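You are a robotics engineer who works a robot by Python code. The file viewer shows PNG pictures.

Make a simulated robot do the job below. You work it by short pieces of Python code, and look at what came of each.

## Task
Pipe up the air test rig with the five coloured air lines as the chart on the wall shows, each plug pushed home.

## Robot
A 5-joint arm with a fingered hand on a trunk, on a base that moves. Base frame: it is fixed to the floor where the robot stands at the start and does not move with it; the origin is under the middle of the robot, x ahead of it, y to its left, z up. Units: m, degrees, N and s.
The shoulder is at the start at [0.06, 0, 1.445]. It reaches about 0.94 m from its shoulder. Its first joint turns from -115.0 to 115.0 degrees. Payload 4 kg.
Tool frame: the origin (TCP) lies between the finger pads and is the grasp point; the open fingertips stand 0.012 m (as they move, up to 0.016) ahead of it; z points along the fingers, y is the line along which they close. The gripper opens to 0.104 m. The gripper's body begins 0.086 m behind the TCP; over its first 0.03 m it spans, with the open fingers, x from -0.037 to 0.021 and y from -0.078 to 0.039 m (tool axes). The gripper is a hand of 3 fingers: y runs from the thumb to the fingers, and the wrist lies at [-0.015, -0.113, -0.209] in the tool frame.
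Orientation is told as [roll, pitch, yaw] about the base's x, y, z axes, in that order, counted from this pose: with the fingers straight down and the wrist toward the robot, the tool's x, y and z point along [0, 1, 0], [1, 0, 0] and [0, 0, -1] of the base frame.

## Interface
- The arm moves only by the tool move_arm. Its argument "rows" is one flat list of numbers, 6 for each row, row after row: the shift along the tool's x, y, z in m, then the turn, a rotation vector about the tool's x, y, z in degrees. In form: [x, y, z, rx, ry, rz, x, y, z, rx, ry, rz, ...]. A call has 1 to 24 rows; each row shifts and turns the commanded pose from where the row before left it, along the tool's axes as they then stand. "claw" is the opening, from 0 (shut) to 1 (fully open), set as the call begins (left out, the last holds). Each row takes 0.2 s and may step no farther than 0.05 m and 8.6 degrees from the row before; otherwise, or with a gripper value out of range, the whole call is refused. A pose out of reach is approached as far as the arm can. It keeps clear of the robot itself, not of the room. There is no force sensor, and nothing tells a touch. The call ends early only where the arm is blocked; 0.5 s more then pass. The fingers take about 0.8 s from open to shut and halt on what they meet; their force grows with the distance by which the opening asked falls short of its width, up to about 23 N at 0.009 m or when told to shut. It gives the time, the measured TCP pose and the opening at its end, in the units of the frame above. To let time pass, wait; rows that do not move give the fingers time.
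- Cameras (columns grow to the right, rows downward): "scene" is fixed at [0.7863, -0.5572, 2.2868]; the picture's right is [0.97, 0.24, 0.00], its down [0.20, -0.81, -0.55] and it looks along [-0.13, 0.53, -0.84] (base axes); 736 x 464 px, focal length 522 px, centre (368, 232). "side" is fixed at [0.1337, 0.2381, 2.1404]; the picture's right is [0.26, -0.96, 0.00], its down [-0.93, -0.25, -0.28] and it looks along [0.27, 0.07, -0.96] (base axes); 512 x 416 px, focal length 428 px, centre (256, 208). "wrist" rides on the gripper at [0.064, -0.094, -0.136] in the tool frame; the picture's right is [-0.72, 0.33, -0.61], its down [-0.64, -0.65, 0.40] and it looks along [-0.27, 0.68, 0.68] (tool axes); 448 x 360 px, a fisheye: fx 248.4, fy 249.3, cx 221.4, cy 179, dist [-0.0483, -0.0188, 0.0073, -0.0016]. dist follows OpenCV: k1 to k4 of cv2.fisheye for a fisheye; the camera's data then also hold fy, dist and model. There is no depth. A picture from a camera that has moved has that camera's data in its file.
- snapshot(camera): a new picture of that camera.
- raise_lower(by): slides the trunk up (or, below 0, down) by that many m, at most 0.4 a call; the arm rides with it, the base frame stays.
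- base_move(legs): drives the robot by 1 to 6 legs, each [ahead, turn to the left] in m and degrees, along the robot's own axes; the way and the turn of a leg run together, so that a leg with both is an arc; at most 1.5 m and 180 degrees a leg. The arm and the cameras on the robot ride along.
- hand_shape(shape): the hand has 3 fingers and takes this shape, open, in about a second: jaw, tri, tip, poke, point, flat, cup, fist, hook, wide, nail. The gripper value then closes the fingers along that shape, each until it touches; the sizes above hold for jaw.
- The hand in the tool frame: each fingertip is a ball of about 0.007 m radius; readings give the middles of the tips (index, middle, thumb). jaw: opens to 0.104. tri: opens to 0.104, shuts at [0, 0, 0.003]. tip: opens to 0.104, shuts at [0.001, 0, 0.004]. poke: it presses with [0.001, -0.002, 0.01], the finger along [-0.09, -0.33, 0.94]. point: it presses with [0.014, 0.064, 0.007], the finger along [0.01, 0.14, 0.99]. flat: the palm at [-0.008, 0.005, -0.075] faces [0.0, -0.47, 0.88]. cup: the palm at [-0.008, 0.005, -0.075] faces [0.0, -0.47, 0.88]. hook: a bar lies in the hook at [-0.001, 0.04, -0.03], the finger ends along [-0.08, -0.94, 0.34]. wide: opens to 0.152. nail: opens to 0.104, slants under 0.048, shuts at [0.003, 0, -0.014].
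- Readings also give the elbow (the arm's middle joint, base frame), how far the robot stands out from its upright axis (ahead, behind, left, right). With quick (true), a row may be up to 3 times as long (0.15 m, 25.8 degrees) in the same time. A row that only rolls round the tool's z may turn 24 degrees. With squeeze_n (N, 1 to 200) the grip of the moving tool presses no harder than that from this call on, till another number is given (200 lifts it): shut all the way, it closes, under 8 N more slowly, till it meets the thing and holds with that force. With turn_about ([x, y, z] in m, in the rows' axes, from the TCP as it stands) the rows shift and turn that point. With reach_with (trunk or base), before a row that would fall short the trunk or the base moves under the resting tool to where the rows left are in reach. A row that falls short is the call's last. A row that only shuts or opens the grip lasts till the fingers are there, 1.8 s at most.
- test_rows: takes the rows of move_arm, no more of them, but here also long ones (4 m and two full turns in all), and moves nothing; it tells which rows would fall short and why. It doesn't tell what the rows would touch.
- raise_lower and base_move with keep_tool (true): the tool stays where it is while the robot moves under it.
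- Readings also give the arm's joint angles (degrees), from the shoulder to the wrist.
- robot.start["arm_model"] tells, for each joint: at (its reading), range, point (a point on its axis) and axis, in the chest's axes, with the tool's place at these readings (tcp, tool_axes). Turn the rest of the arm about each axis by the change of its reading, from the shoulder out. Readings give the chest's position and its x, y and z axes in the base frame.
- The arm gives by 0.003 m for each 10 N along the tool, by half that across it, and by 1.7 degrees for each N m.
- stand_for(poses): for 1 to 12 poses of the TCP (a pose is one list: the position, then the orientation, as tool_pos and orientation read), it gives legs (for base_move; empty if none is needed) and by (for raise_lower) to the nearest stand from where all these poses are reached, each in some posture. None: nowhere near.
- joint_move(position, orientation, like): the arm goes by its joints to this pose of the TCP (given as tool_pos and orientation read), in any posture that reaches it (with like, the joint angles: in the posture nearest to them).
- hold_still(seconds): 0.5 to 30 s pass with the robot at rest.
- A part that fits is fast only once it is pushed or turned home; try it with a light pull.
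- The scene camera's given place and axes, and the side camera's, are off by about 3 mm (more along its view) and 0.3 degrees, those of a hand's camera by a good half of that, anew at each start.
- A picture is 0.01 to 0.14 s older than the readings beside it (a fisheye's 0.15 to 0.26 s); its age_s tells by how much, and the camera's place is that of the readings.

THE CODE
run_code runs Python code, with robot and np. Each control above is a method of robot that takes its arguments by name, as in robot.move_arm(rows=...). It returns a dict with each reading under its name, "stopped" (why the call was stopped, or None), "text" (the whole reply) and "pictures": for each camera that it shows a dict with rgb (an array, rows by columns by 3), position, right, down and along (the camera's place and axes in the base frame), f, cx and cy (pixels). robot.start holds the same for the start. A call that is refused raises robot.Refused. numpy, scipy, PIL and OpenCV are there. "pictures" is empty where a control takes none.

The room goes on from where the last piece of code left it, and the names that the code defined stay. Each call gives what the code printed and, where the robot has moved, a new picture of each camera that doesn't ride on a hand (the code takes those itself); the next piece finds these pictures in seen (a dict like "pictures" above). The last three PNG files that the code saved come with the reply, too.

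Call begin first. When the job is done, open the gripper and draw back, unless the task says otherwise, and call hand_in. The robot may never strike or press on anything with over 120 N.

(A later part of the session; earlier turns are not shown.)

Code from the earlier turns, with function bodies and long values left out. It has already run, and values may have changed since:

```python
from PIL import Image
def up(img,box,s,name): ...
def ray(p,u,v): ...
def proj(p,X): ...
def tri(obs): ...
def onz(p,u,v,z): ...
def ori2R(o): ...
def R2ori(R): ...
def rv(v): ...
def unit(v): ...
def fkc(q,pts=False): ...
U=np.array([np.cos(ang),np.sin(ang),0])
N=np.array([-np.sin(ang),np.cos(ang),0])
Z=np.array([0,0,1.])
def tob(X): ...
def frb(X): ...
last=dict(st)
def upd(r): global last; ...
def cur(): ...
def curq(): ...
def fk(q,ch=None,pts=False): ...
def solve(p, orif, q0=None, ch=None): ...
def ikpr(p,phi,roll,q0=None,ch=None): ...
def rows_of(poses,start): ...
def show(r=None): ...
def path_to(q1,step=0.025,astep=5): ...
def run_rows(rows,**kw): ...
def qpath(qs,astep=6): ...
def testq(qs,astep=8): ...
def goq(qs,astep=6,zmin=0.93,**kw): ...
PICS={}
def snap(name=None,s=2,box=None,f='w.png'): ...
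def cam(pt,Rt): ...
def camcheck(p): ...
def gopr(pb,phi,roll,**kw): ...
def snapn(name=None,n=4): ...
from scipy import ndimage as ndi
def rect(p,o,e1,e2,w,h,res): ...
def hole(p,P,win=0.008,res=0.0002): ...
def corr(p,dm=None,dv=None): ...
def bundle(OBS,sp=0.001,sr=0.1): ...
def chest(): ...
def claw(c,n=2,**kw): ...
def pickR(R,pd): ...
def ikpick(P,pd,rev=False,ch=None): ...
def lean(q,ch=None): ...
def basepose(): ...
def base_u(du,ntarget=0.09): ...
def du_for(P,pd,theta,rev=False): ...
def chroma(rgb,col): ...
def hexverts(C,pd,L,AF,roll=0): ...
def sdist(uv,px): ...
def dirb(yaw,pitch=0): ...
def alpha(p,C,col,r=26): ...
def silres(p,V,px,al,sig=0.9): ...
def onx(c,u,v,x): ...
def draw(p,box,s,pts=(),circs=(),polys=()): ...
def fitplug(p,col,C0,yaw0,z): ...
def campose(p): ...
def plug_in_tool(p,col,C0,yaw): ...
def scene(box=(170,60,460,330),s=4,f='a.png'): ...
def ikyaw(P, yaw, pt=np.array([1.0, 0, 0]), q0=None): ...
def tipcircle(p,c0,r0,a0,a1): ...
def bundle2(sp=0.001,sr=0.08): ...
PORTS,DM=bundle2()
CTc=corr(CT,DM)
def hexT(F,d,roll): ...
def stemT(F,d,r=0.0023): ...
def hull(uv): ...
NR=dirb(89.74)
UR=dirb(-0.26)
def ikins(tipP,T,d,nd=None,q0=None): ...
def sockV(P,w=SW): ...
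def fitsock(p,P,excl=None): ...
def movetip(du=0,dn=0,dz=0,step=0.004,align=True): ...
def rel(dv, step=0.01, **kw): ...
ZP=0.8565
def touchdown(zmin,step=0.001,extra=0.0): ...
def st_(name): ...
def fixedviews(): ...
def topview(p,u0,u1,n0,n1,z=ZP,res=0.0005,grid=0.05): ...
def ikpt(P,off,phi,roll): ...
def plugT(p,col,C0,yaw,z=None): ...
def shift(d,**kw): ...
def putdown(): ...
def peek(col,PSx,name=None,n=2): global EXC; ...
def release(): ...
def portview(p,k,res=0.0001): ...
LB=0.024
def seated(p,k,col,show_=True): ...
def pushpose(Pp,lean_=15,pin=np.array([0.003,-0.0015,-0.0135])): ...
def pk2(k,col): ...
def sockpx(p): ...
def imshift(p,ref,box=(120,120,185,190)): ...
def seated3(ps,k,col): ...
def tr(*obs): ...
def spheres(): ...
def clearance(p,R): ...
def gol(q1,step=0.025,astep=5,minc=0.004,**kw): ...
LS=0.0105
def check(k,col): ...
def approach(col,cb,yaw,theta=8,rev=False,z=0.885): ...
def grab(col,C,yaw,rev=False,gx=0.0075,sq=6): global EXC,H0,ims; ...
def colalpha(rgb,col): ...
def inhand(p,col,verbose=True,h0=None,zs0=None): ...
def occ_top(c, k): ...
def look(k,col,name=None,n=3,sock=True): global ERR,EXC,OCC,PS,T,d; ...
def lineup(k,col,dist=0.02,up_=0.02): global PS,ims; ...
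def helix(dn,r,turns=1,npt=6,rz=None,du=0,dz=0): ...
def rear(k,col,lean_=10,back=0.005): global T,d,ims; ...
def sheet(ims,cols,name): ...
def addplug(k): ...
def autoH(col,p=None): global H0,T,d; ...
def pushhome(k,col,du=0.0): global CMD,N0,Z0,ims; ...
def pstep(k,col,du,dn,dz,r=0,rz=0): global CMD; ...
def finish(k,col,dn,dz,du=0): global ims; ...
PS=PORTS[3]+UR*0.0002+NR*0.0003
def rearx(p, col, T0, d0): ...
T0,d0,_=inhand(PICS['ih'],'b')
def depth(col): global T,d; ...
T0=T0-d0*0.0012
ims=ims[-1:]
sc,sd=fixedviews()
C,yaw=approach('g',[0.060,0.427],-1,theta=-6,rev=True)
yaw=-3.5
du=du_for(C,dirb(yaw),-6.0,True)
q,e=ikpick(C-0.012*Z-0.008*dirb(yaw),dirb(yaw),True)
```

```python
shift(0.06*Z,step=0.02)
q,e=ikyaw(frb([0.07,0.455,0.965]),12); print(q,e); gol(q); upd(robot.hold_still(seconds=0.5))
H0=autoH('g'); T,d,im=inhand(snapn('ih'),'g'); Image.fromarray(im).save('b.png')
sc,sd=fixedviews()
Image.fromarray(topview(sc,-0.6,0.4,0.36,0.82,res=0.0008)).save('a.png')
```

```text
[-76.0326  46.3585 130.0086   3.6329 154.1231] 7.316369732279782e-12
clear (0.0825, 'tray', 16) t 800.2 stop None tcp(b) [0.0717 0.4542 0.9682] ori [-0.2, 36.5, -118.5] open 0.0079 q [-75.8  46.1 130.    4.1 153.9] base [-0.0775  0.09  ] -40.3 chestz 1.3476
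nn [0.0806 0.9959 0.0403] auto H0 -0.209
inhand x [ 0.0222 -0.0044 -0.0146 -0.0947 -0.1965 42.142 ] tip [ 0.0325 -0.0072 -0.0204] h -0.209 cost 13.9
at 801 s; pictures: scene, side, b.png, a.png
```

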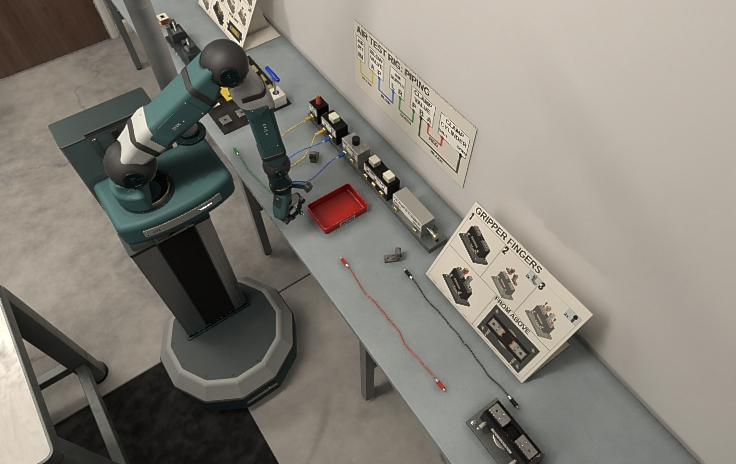

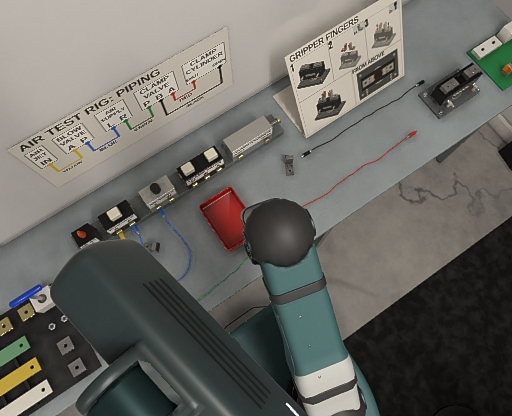

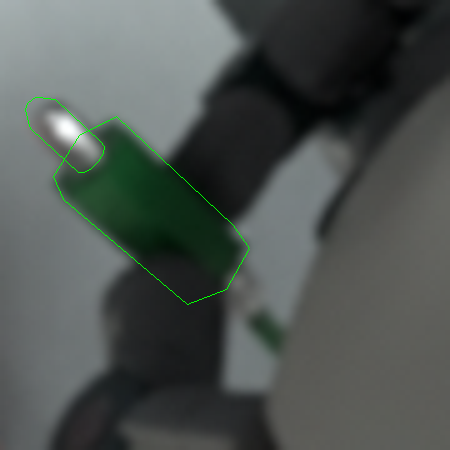

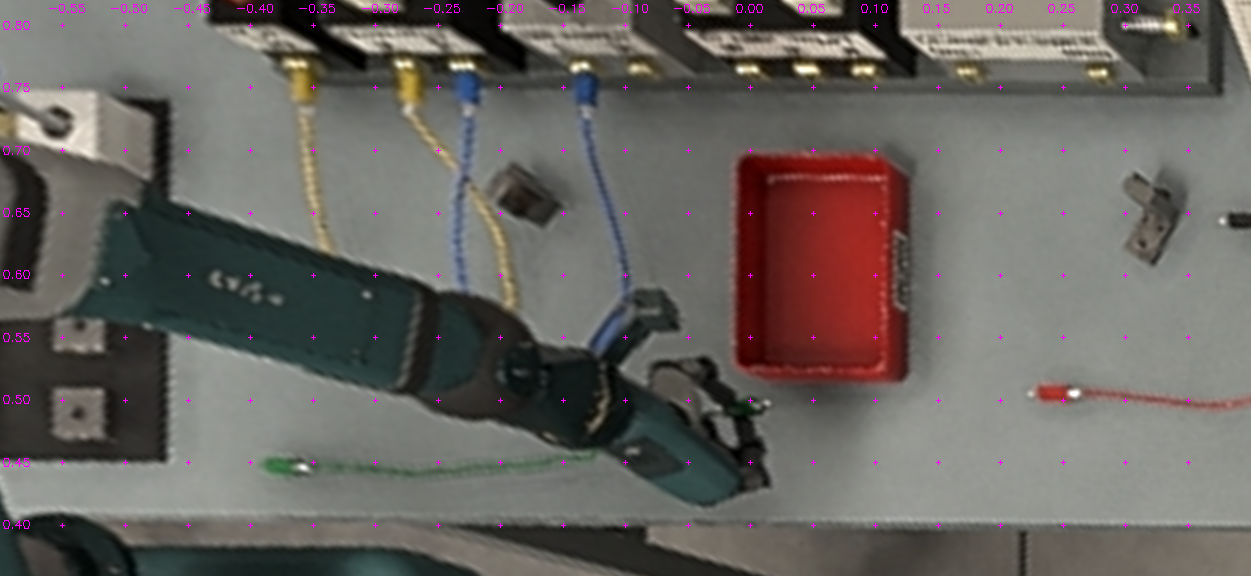

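```python
q,e=ikyaw(frb([0.115,0.50,0.96]),15); print(q,e); gol(q); upd(robot.hold_still(seconds=0.5))
print(autoH('g'))
for h in (0,-0.06,-0.11):
    H0=h; T,d,im=inhand(snapn('ih'),'g')
    for dist in (0.0,-0.006,-0.011):
        q=ikins(PORTS[4]-NR*dist,T,d,q0=np.array([-90,78,63,44,90.])); print('  ',dist,q,q[1:4].sum(),clearance(*fk(q)))
sc,sd=fixedviews()
Image.fromarray(topview(sc,-0.6,0.4,0.36,0.82,res=0.0008)).save('a.png'); Image.fromarray(im).save('b.png')
```

```text
[-70.9668  49.8951 119.107   10.9978 146.0551] 3.009233751072316e-10
clear (0.0749, 'tray', 13) t 801.9 stop None tcp(b) [0.1125 0.4999 0.9591] ori [-0.1, 36.7, -115.6] open 0.008 q [-71.   49.9 119.1  10.9 146.3] base [-0.0775  0.09  ] -40.3 chestz 1.3476
nn [0.0748 0.997  0.0208] auto H0 -0.129
-0.1285453800888756
inhand x [ 0.0216 -0.0048 -0.0141  0.0086 -0.0065 36.8793] tip [ 0.0321 -0.0046 -0.0142] h -0.000 cost 21.3
   0.0 [-89.6379  77.6245  64.3967  37.9839  89.3685] 180.00498775317695 (0.0099, 'tray', 15)
   -0.006 [-89.638   78.5347  62.2524  39.2179  89.3687] 180.00498775869448 (0.0108, 'cv', 3)
   -0.011 [-89.6381  79.3315  60.3953  40.2782  89.3688] 180.00498776324542 (0.0058, 'cv', 3)
inhand x [ 0.0216 -0.0048 -0.0141 -0.027  -0.0549 37.2566] tip [ 0.0321 -0.0056 -0.0157] h -0.060 cost 21.0
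   0.0 [-89.6384  79.6065  59.6157  44.2227  89.3316] 183.44502630209382 (0.0102, 'tray', 15)
   -0.006 [-89.6385  80.6363  57.2515  45.5573  89.3318] 183.44502630528592 (0.0095, 'cv', 3)
   -0.011 [-89.6386  81.5458  55.185   46.7143  89.3319] 183.44502630741295 (0.0045, 'cv', 3)
inhand x [ 0.0218 -0.0048 -0.0142 -0.0627 -0.0912 38.6052] tip [ 0.0322 -0.0066 -0.0169] h -0.110 cost 21.1
   0.0 [-89.6595  81.5155  55.2868  49.5175  89.7327] 186.319881559383 (0.0104, 'tray', 15)
   -0.006 [-89.6594  82.6751  52.6781  50.9667  89.7326] 186.31988155607587 (0.0087, 'cv', 5)
   -0.011 [-89.6593  83.7113  50.3714  52.2371  89.7325] 186.31988155331936 (0.0037, 'cv', 5)
at 802 s; pictures: scene, side, a.png, b.png
```

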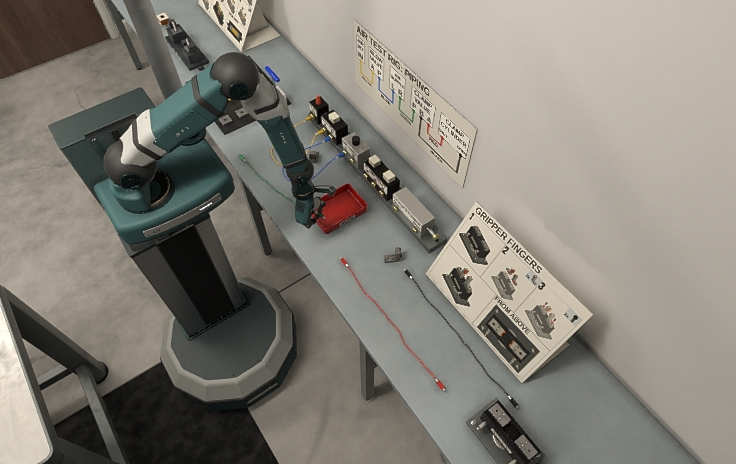

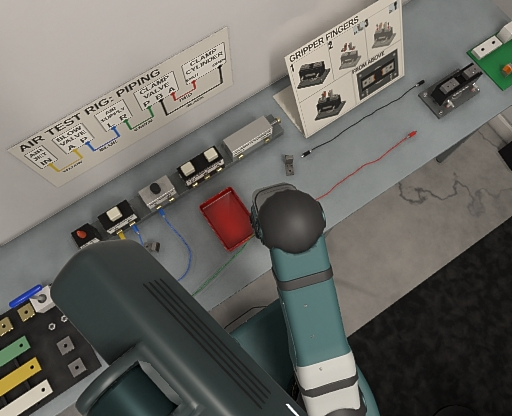

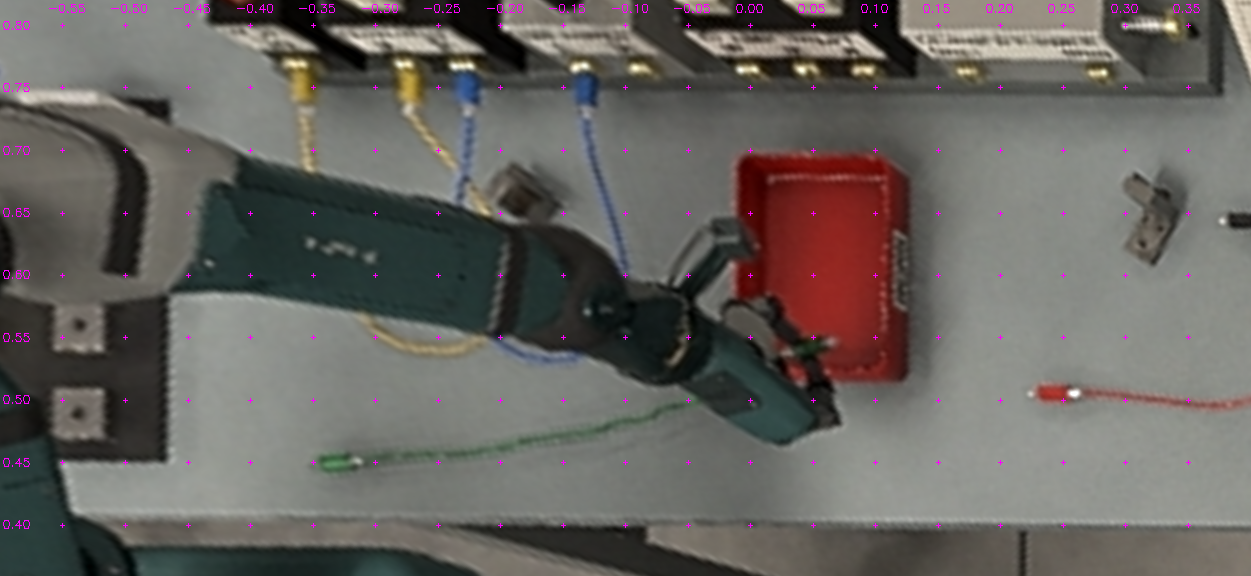

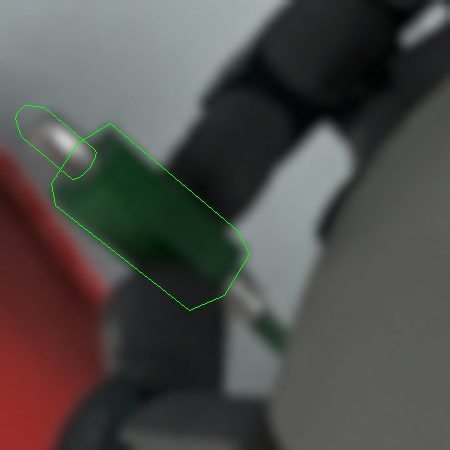

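```python
q,e=ikyaw(frb([0.04,0.60,0.97]),50); gol(q)
q,e=ikyaw(frb([-0.045,0.66,0.94]),88); gol(q); upd(robot.hold_still(seconds=0.5))
print(autoH('g')); H0=-0.07; T,d,im=inhand(snapn('ih'),'g'); Image.fromarray(im).save('b.png')
lineup(4,'g',dist=0.021,up_=0.015)
ims.append(look(4,'g',name='ih'))
sheet(ims,3,'a.png')
sc,sd=fixedviews()
Image.fromarray(topview(sc,-0.6,0.4,0.36,0.82,res=0.0008)).save('c.png')
```

```text
clear (0.0686, 'tray', 13) t 804.5 stop None tcp(b) [0.0385 0.5997 0.9701] ori [-0.2, 36.8, -80.2] open 0.008 q [-81.   54.  102.1  23.8 120.8] base [-0.0775  0.09  ] -40.3 chestz 1.3476
clear (0.0512, 'tray', 14) t 806.8 stop None tcp(b) [-0.0426  0.6603  0.9388] ori [-0.4, 37.0, -42.9] open 0.0077 q [-89.1  65.4  81.6  33.   91.4] base [-0.0775  0.09  ] -40.3 chestz 1.3476
nn [ 0.0215  0.9997 -0.0086] auto H0 -0.095
-0.09450690522975336
inhand x [ 0.0217 -0.0044 -0.0127 -0.0112 -0.0794 36.3528] tip [ 0.0322 -0.0047 -0.015 ] h -0.070 cost 11.4
clear (0.0189, 'tray', 14) t 808.4 stop None tcp(b) [-0.0515  0.6741  0.9067] ori [-5.4, 36.9, -41.7] open 0.0076 q [-89.7  74.   68.4  41.6  87.7] base [-0.0775  0.09  ] -40.3 chestz 1.3476
clear (0.0049, 'tray', 14) t 809.2 stop None tcp(b) [-0.0469  0.6769  0.8926] ori [-5.3, 36.9, -41.7] open 0.0076 q [-89.4  76.4  66.1  41.4  87.5] base [-0.0775  0.09  ] -40.3 chestz 1.3476
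sock [ 0.1 -0.1 16.2] ERR [  1.8 -19.1   0.8] yaw,pitch [-0.1 -0.3] T [ 31.7  -4.2 -14.6] tcp [-47.3 677.9 894.4] ft [  3.4   8.  -13.9   2.1 -15.6 -14.2]
sock [ 0.2  0.2 16.1] ERR [  0.4 -19.7  -0.9] yaw,pitch [ 0.5 -0.2] T [ 31.4  -3.9 -14.5] tcp [-48.7 677.8 891.9] ft [  3.4   8.  -13.9   2.1 -15.6 -14.2]
sock [ 0.2  0.2 16.2] ERR [  0.3 -19.7  -0.8] yaw,pitch [ 0.2 -0.2] T [ 31.4  -4.  -14.6] tcp [-48.7 677.8 891.9] ft [  3.4   8.  -13.9   2.1 -15.6 -14.2]
at 811 s; pictures: scene, side, b.png, a.png, c.png
```

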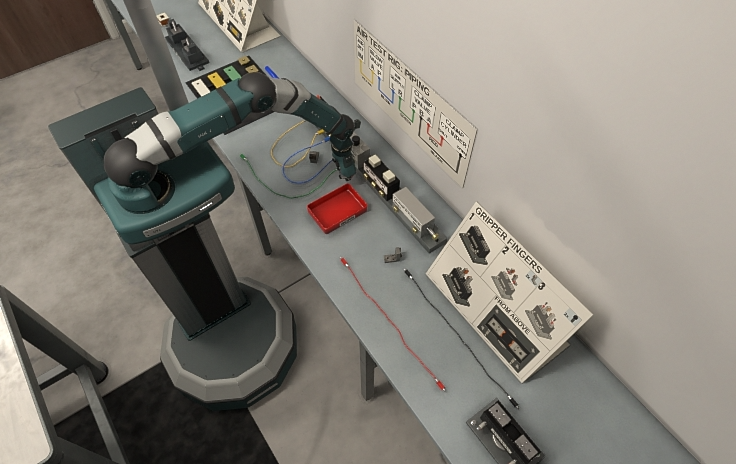

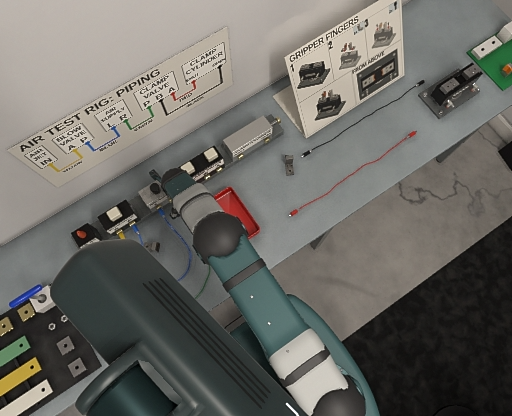

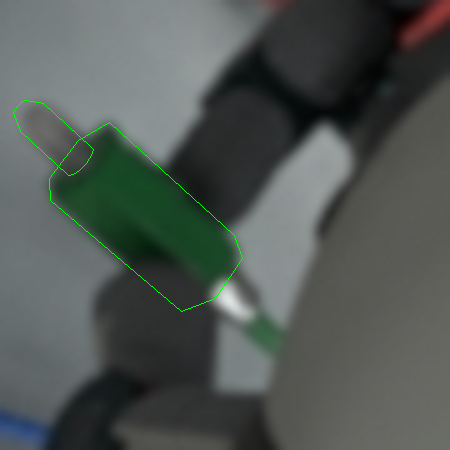

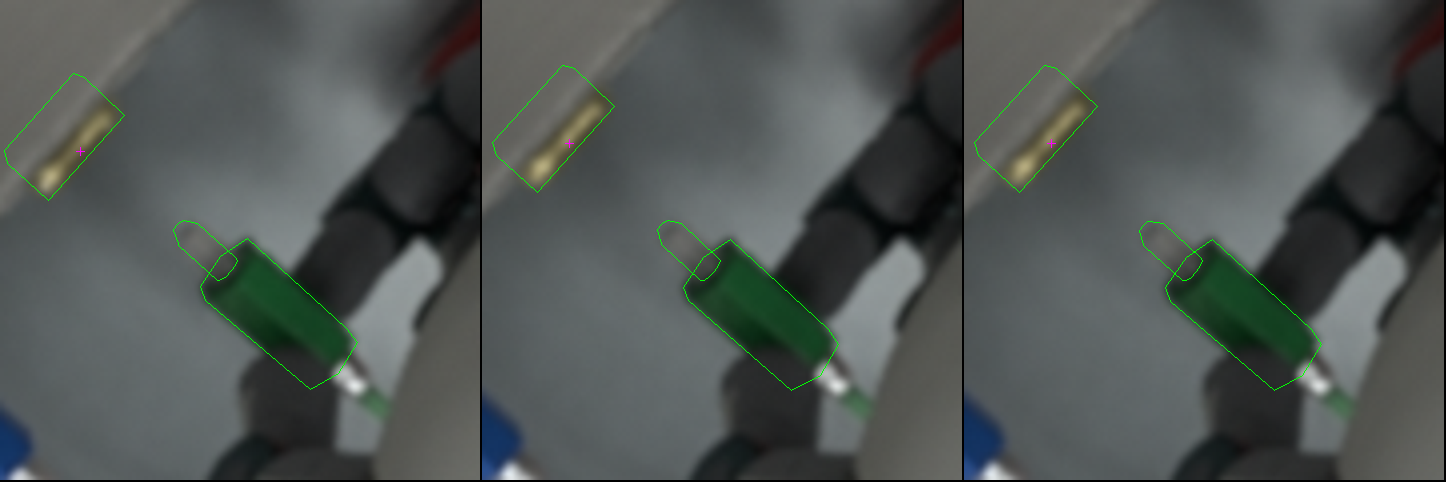

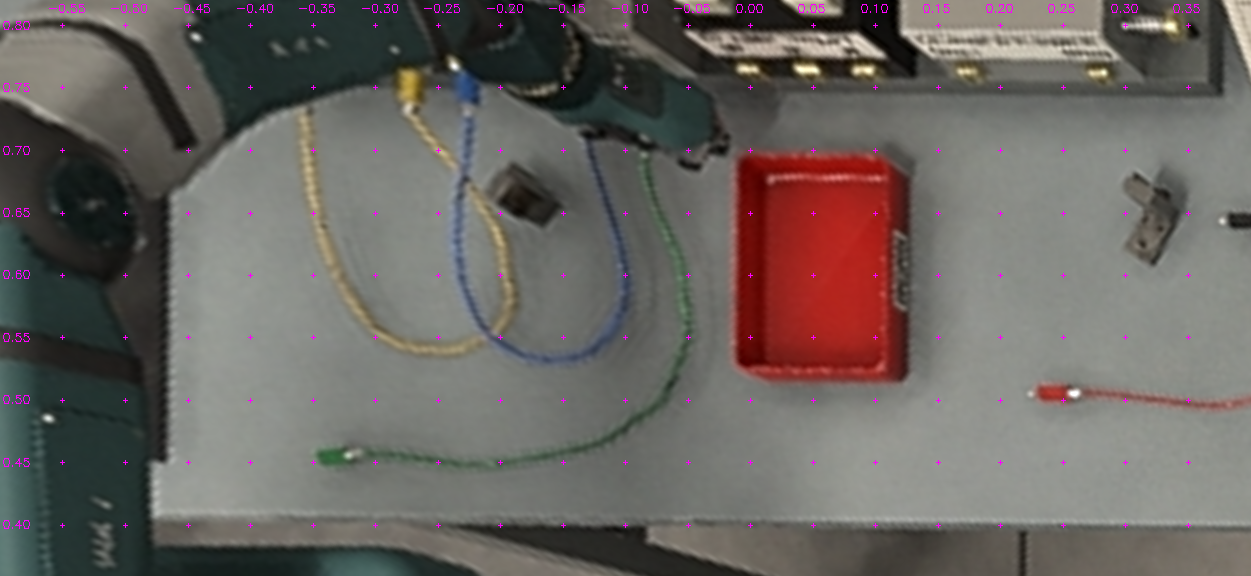

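```python
def glint(p,c0,r=9):
    u,v=int(round(c0[0])),int(round(c0[1])); g=p['rgb'][v-r:v+r+1,u-r:u+r+1].astype(float).min(2)
    g=ndi.gaussian_filter(g,0.6); w=(g-(g.max()-45)).clip(0); lb,n=ndi.label(w>0); w=w*(lb==lb.ravel()[g.argmax()])
    yy,xx=np.mgrid[-r:r+1,-r:r+1]; return np.array([u+(w*xx).sum()/w.sum(),v+(w*yy).sum()/w.sum()]),g.max()
def mark():
    global T0,d0,G0,GL,JX
    T0,d0=T.copy(),d.copy(); f=T0-d0*(LS+LB+0.004); GL=proj(CTc,f); JX=(proj(CTc,f+d0*0.001)-GL)
    G0,m=glint(PICS['ih'],GL); GL=G0.copy(); print('glint',G0,m,JX)
def depth(col=None):
    global GL,ERR
    p=snapn('dp',3); GL,m=glint(p,GL,7); dv=GL-G0; s=dv@JX/(JX@JX)*1e-3; lat=(dv[0]*JX[1]-dv[1]*JX[0])/(JX@JX)
    t,R=campose(p); Tn=T0+d0*s; tip=0.5*(t+R@Tn+cur()[0]+cur()[1]@Tn); ERR=np.array([(tip-PS)@UR,(tip-PS)@NR,tip[2]-PS[2]])
    print('slid %.1f lat %.1f (%d)'%(s*1e3,lat,m),'tip',(ERR*1e3).round(1),'tcp',(tob(0.5*(t+cur()[0]))*1e3).round(1),'ft',(np.array(last['fingertips'])[[0,2]].ravel()*1e3).round(1),clearance(*cur())[:2])
    F=Tn-d0*LS; return draw(p,(160,160,280,280),4,polys=[hull(proj(CTc,hexT(F,d0,30)))],pts=[GL])
mark(); ims=[]
movetip(-0.0004,0.014,0.001,align=False); ims.append(depth())
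movetip(-ERR[0],-ERR[1]-0.0005,0.0005-ERR[2],align=False); ims.append(depth())
movetip(0,0.002,0,align=False); ims.append(depth())
movetip(0,0.002,0.0003,align=False); ims.append(depth())
sheet(ims,2,'a.png')
```

```text
glint [227.669  235.3054] 202.8515778764077 [-0.9782 -0.8518]
slid -0.3 lat 0.1 (208) tip [-0.8 -6.3  1. ] tcp [-49.9 691.6 893.9] ft [  3.4   8.  -13.9   2.1 -15.6 -14.2] (0.0117, 'tray')
slid 0.7 lat -1.3 (141) tip [ 0.   0.5 -0.9] tcp [-49.  697.3 892. ] ft [  3.3   7.3 -12.5   2.  -14.4 -15.1] (0.0115, 'tray')
slid -0.4 lat -0.8 (175) tip [0.1 0.4 0.3] tcp [-48.9 698.3 893.1] ft [  3.3   7.3 -12.5   1.4 -15.5 -14.9] (0.0121, 'cv')
slid 0.4 lat -0.7 (155) tip [-0.4  2.5  0.5] tcp [-49.5 699.7 893.3] ft [  3.3   7.3 -12.5   1.4 -15.5 -14.9] (0.0106, 'cv')
at 819 s; pictures: scene, side, a.png
```

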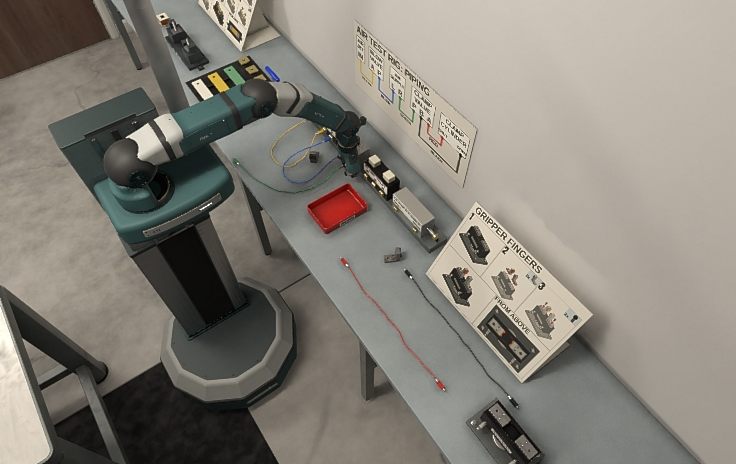

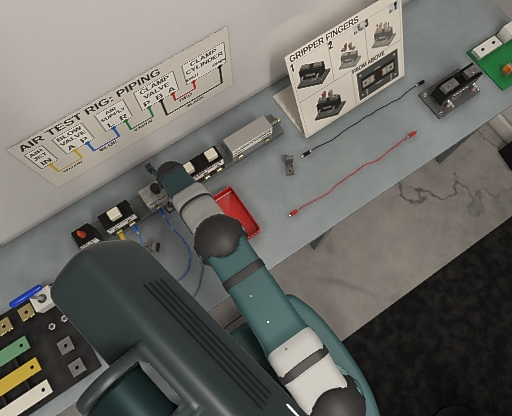

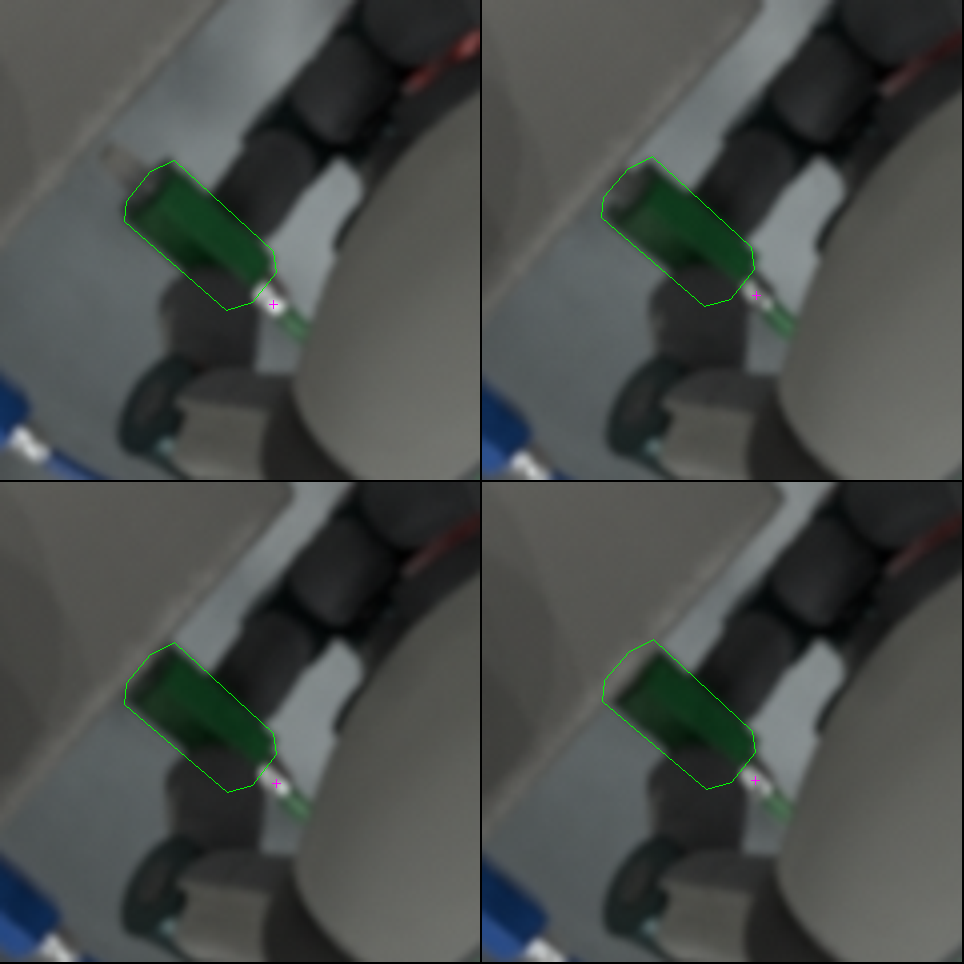

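```python
sc,sd=fixedviews()
Image.fromarray(topview(sc,-0.6,0.2,0.34,0.7,res=0.0006)).save('c.png')
up(PICS['dp']['rgb'],(0,0,448,360),2,'w.png')
```

```text
at 823 s; pictures: c.png, w.png
```

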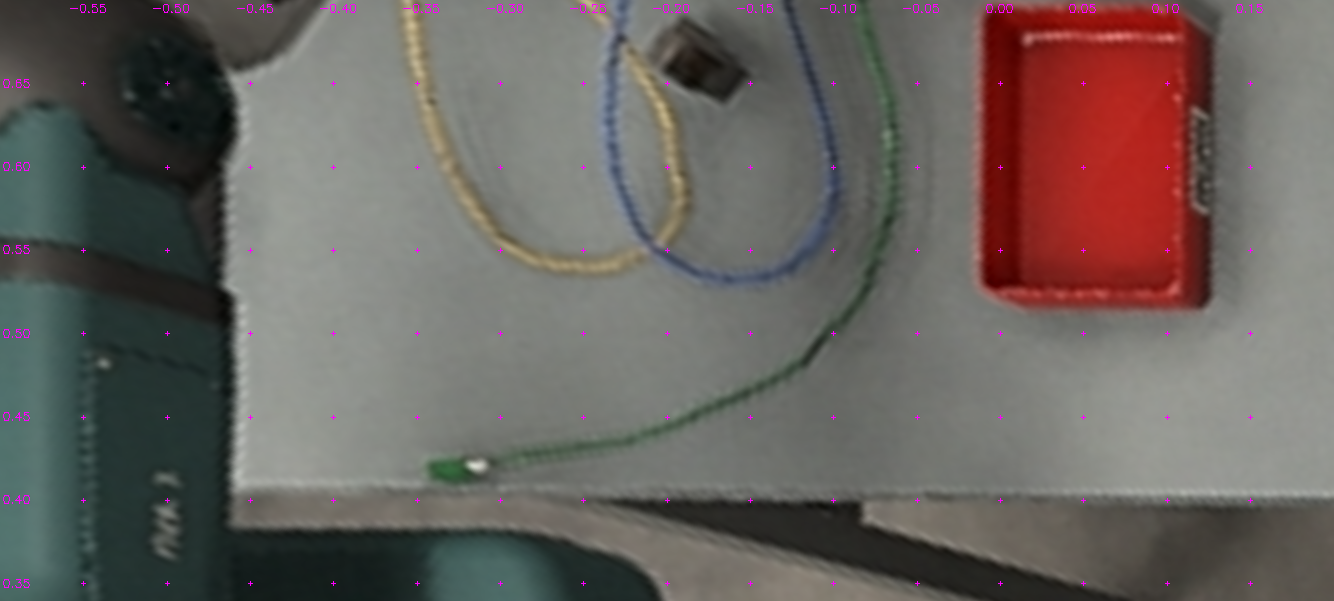

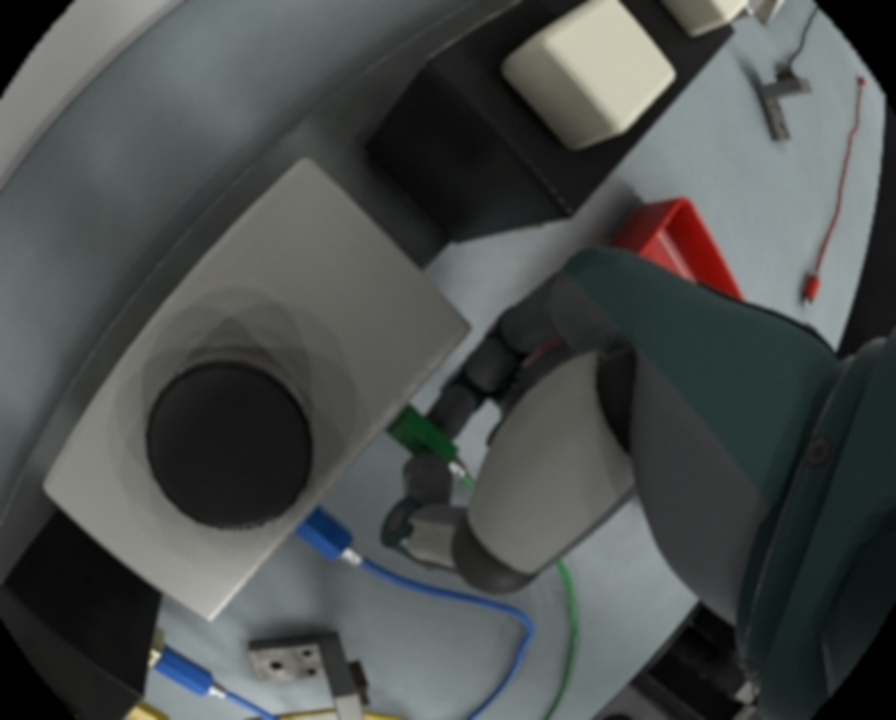

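```python
def cent(p,col,cb,r=0.03):
    im,A,Bb=rect(p,frb([cb[0],cb[1],ZP]),U,N,2*r,2*r,0.001); c=ndi.gaussian_filter(chroma(im,col),1.5); w=(c-0.6*c.max()-0.4*np.median(c)).clip(0)
    yy,xx=np.mgrid[:c.shape[0],:c.shape[1]]; return np.array([cb[0]-r+0.001*(w*xx).sum()/w.sum(),cb[1]+r-0.001*(w*yy).sum()/w.sum()])
s2=robot.snapshot(camera='scene')['pictures']['scene']
for p in (seen['scene'],sc,s2): print(cent(p,'g',[-0.335,0.42]))
```

```text
[-0.3327  0.4238]
[-0.3308  0.4183]
[-0.3319  0.4149]
at 827 s; pictures: none, as the robot has not moved
```

```python
q0=curq(); t,R=fk(q0)
qa=ikins(t+R@T-NR*0.008,T,d,R@d)
qb,_=ikyaw(frb([-0.042,0.686,0.955]),88); qc,_=ikyaw(frb([-0.02,0.70,1.05]),78); qd,_=ikyaw(frb([0.035,0.735,1.09]),55)
poses=[fk(qa),fk(qa)]
for a,b,n in ((qa,qb,3),(qb,qc,4),(qc,qd,5)):
    poses+=[fk(a+(b-a)*i/n) for i in range(1,n+1)]
run_rows(rows_of(poses,(t,R))); show()
sc,sd=fixedviews()
Image.fromarray(topview(sc,-0.6,0.4,0.34,0.82,res=0.0008)).save('c.png')
```

```text
t 832.4 stop None tcp(b) [0.0344 0.7376 1.0907] ori [-0.4, 36.8, -75.9] open 0.008 q [-83.2  56.2  69.4  54.4 118.5] base [-0.0775  0.0899] -40.3 chestz 1.3476
at 833 s; pictures: scene, side, c.png
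```

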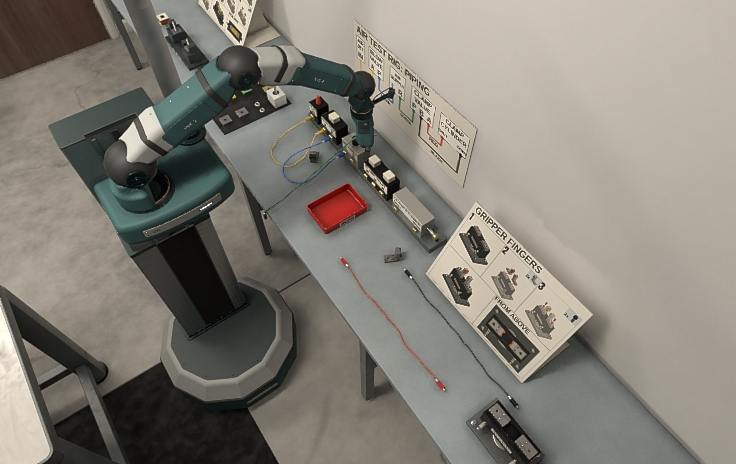

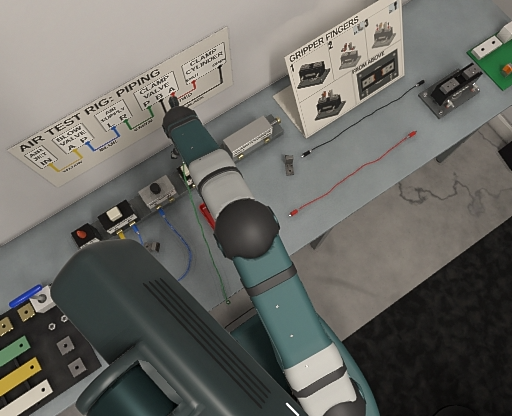

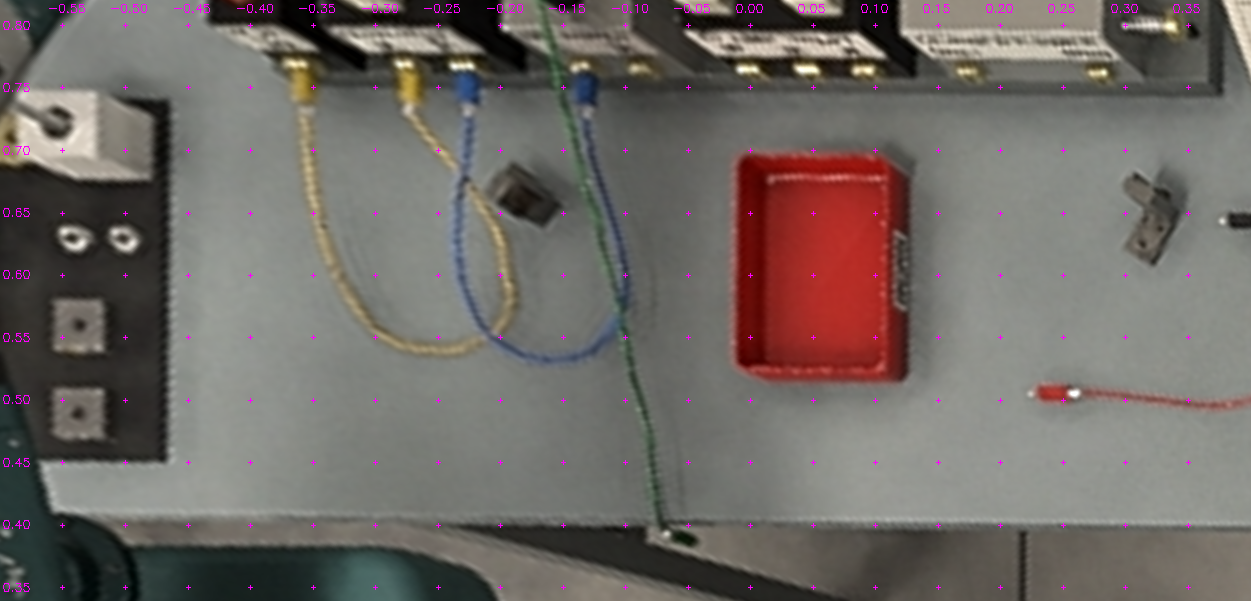

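```python
q,e=ikyaw(frb([0.0,0.62,1.21]),60); print(q,e); gol(q,step=0.02)
q,e=ikyaw(frb([-0.04,0.49,1.285]),60); print(q,e); gol(q,step=0.02)
q,e=ikyaw(frb([-0.045,0.47,1.37]),60); print(q,e); gol(q,step=0.01)
upd(robot.hold_still(seconds=2))
p=snapn('hang',2); up(p['rgb'],(0,0,448,360),2,'w.png')
sc,sd=fixedviews(); up(sc['rgb'],(130,20,400,260),3,'a.png')
```

```text
[-85.2573  27.3101  99.6484  53.0415 115.3478] 2.2737367544323207e-14
clear (0.1123, 'tops', 13) t 836.0 stop None tcp(b) [-0.0007  0.6187  1.2088] ori [-0.3, 36.9, -70.4] open 0.008 q [-85.3  27.1 100.3  52.5 115.2] base [-0.0775  0.0899] -40.3 chestz 1.3476
[-89.8829   1.2936 121.8801  56.8262 119.9712] 8.826273045769994e-13
clear (0.2329, 'wall', 10) t 838.3 stop None tcp(b) [-0.04    0.4907  1.2874] ori [-0.2, 36.8, -70.6] open 0.008 q [-89.7   1.1 121.9  57.  119.8] base [-0.0775  0.0899] -40.3 chestz 1.3475
[-90.531   -7.301  116.609   70.692  120.6193] 9.180212146020496e-13
clear (0.3469, 'wall', 10) t 840.8 stop None tcp(b) [-0.0446  0.4716  1.3699] ori [-0.4, 36.8, -70.7] open 0.008 q [-90.7  -6.8 116.2  70.7 120.7] base [-0.0775  0.0899] -40.3 chestz 1.3476
at 843 s; pictures: scene, side, w.png, a.png
```

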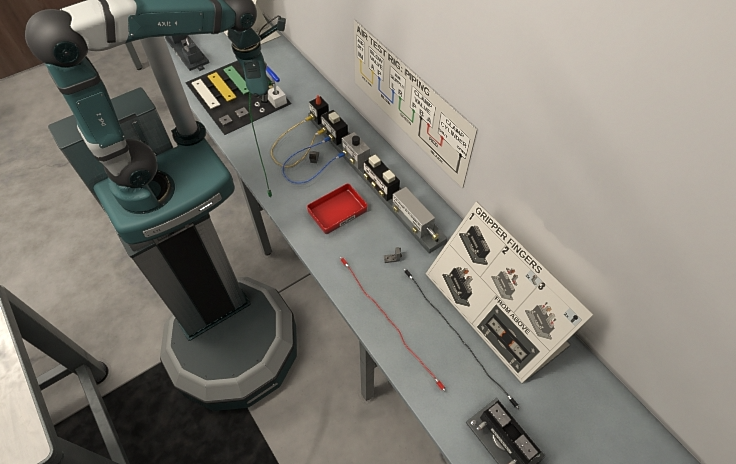

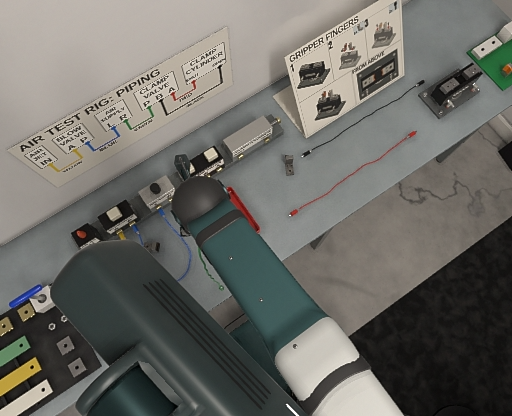

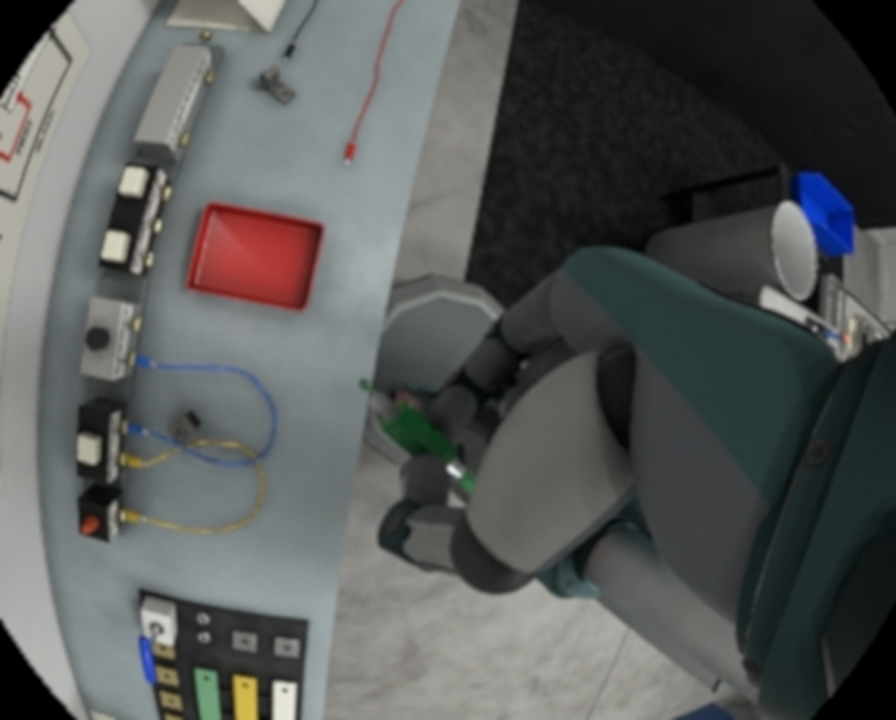

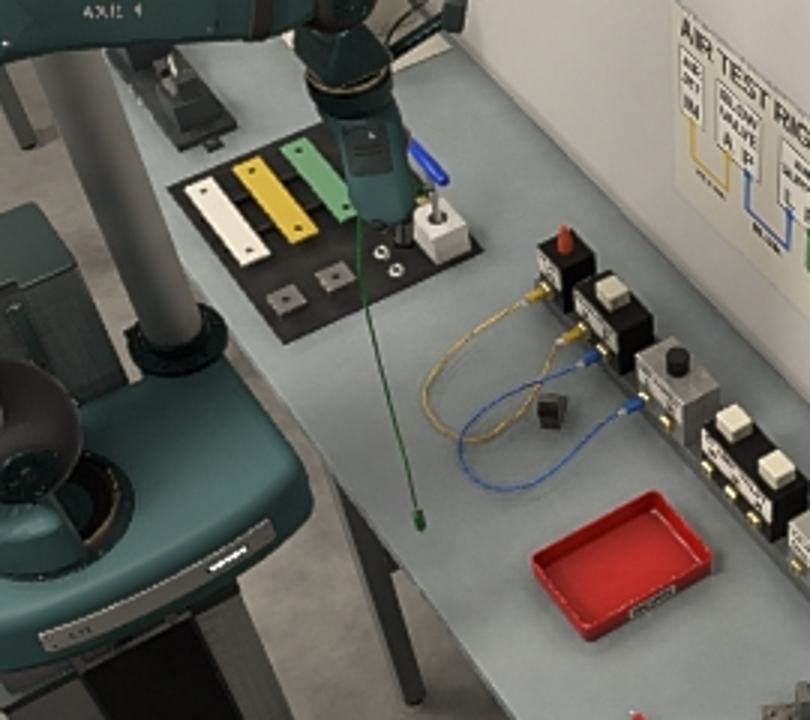

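```python
def rayof(p,u,v):
    r=np.array(p['along'])+np.array(p['right'])*(u-p['cx'])/p['f']+np.array(p['down'])*(v-p['cy'])/p['f']; return np.array(p['position']),unit(r)
def tri(rs):
    A=sum(np.eye(3)-np.outer(r,r) for o,r in rs); b=sum((np.eye(3)-np.outer(r,r))@o for o,r in rs); X=np.linalg.solve(A,b)
    return X,[np.linalg.norm(np.cross(X-o,r)) for o,r in rs]
X,er=tri([rayof(sc,130+419.5/3-.5,20+520/3-.5),rayof(sd,221.5,287.5)]); print(tob(X),er)
t,R=cur(); print('ferrule end',tob(t+R@(T0-d0*0.042)))
up(sd['rgb'],(150,130,290,310),5,'b.png'); up(sc['rgb'],(220,50,300,140),9,'a.png')
print({k:last[k] for k in last if k not in ('text','pictures')})
```

```text
[-0.0632  0.4242  0.9452] [np.float64(0.00409941723255412), np.float64(0.004099417232554082)]
ferrule end [-0.0464  0.4607  1.3809]
{'stopped': None, 'time': 842.9, 'tool_pos': [0.2718, 0.3879, 1.3697], 'orientation': [-0.4, 36.9, -70.6], 'opening': 0.008, 'shape': 'nail', 'fingertips': [[0.0044, 0.0067, -0.0148], [-0.008, -0.0033, -0.0593], [0.0024, -0.0162, -0.0151]], 'joint angles': [-90.6, -6.8, 0.0, 116.2, 0.0, 70.7, 120.7], 'elbow': [0.0434, 0.0766, 1.6897], 'trunk travel left (down, up)': [-0.86, 0.13], 'robot x, y, heading': [-0.0007, 0.1187, -40.3], 'stands out': [0.286, 0.286, 0.459, 0.326], 'chest position': [0.0049, 0.1229, 1.3476], 'chest axes': [[0.7623, -0.6473, 0.0003], [0.6472, 0.7623, -0.0059], [0.0036, 0.0047, 1.0]]}
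at 843 s; pictures: b.png, a.png
```

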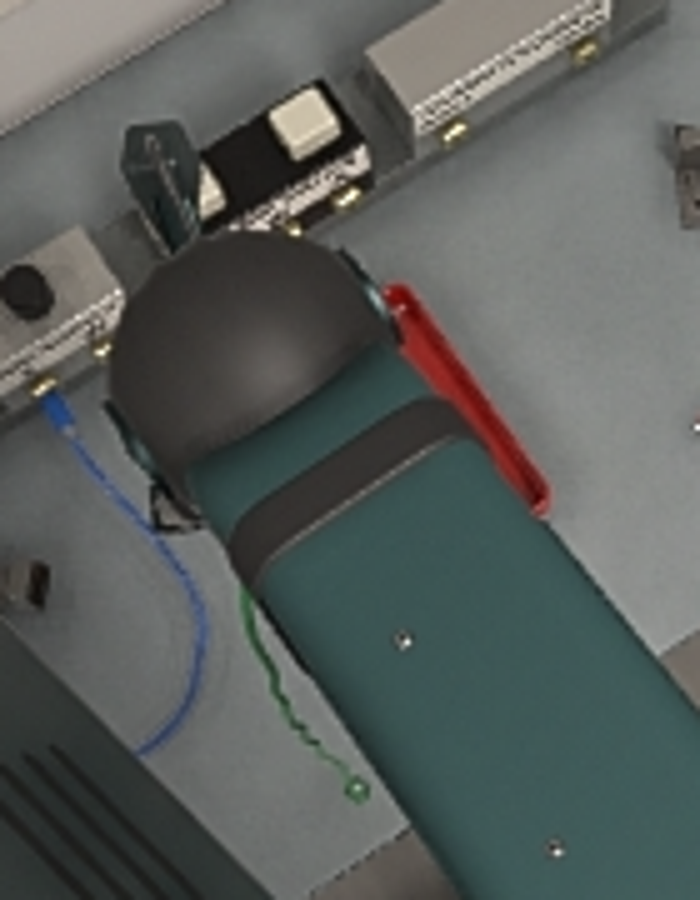

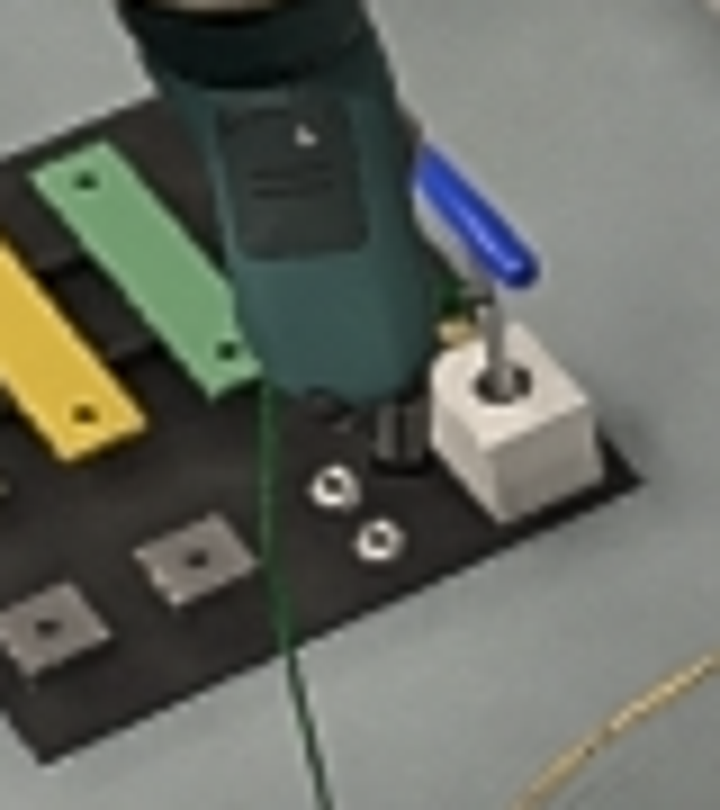

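```python
q,e=ikyaw(frb([-0.06,0.52,1.375]),35); print(q,e); gol(q,step=0.008)
upd(robot.base_move(legs=[[-0.30,0]])); show()
upd(robot.hold_still(seconds=3))
q,e=ikyaw(frb([-0.39,0.52,1.375]),35); print(q,e); gol(q,step=0.008)
upd(robot.hold_still(seconds=2))
sc,sd=fixedviews(); up(sc['rgb'],(100,0,370,240),3,'a.png')
```

```text
[-95.0817   0.1037 108.0874  71.8089 150.1701] 2.708944180085382e-12
clear (0.3361, 'wall', 10) t 844.7 stop None tcp(b) [-0.0603  0.5208  1.373 ] ori [-0.4, 36.8, -95.7] open 0.008 q [-95.1   0.2 108.1  71.7 150.3] base [-0.0775  0.0899] -40.3 chestz 1.3476
t 847.4 stop None tcp(b) [-0.3646  0.5165  1.3746] ori [0.0, 36.8, -95.2] open 0.008 q [-95.1   0.3 108.   71.7 150.2] base [-0.3753  0.0892] -40.5 chestz 1.3479
[-99.1557   0.556  107.3423  72.1017 154.2215] 3.0531133177191805e-14
clear (0.3355, 'wall', 10) t 851.9 stop None tcp(b) [-0.391   0.5182  1.377 ] ori [-0.1, 36.7, -95.5] open 0.0077 q [-99.2   0.3 107.5  72.2 154.4] base [-0.3753  0.0892] -40.5 chestz 1.3482
at 854 s; pictures: scene, side, a.png
```

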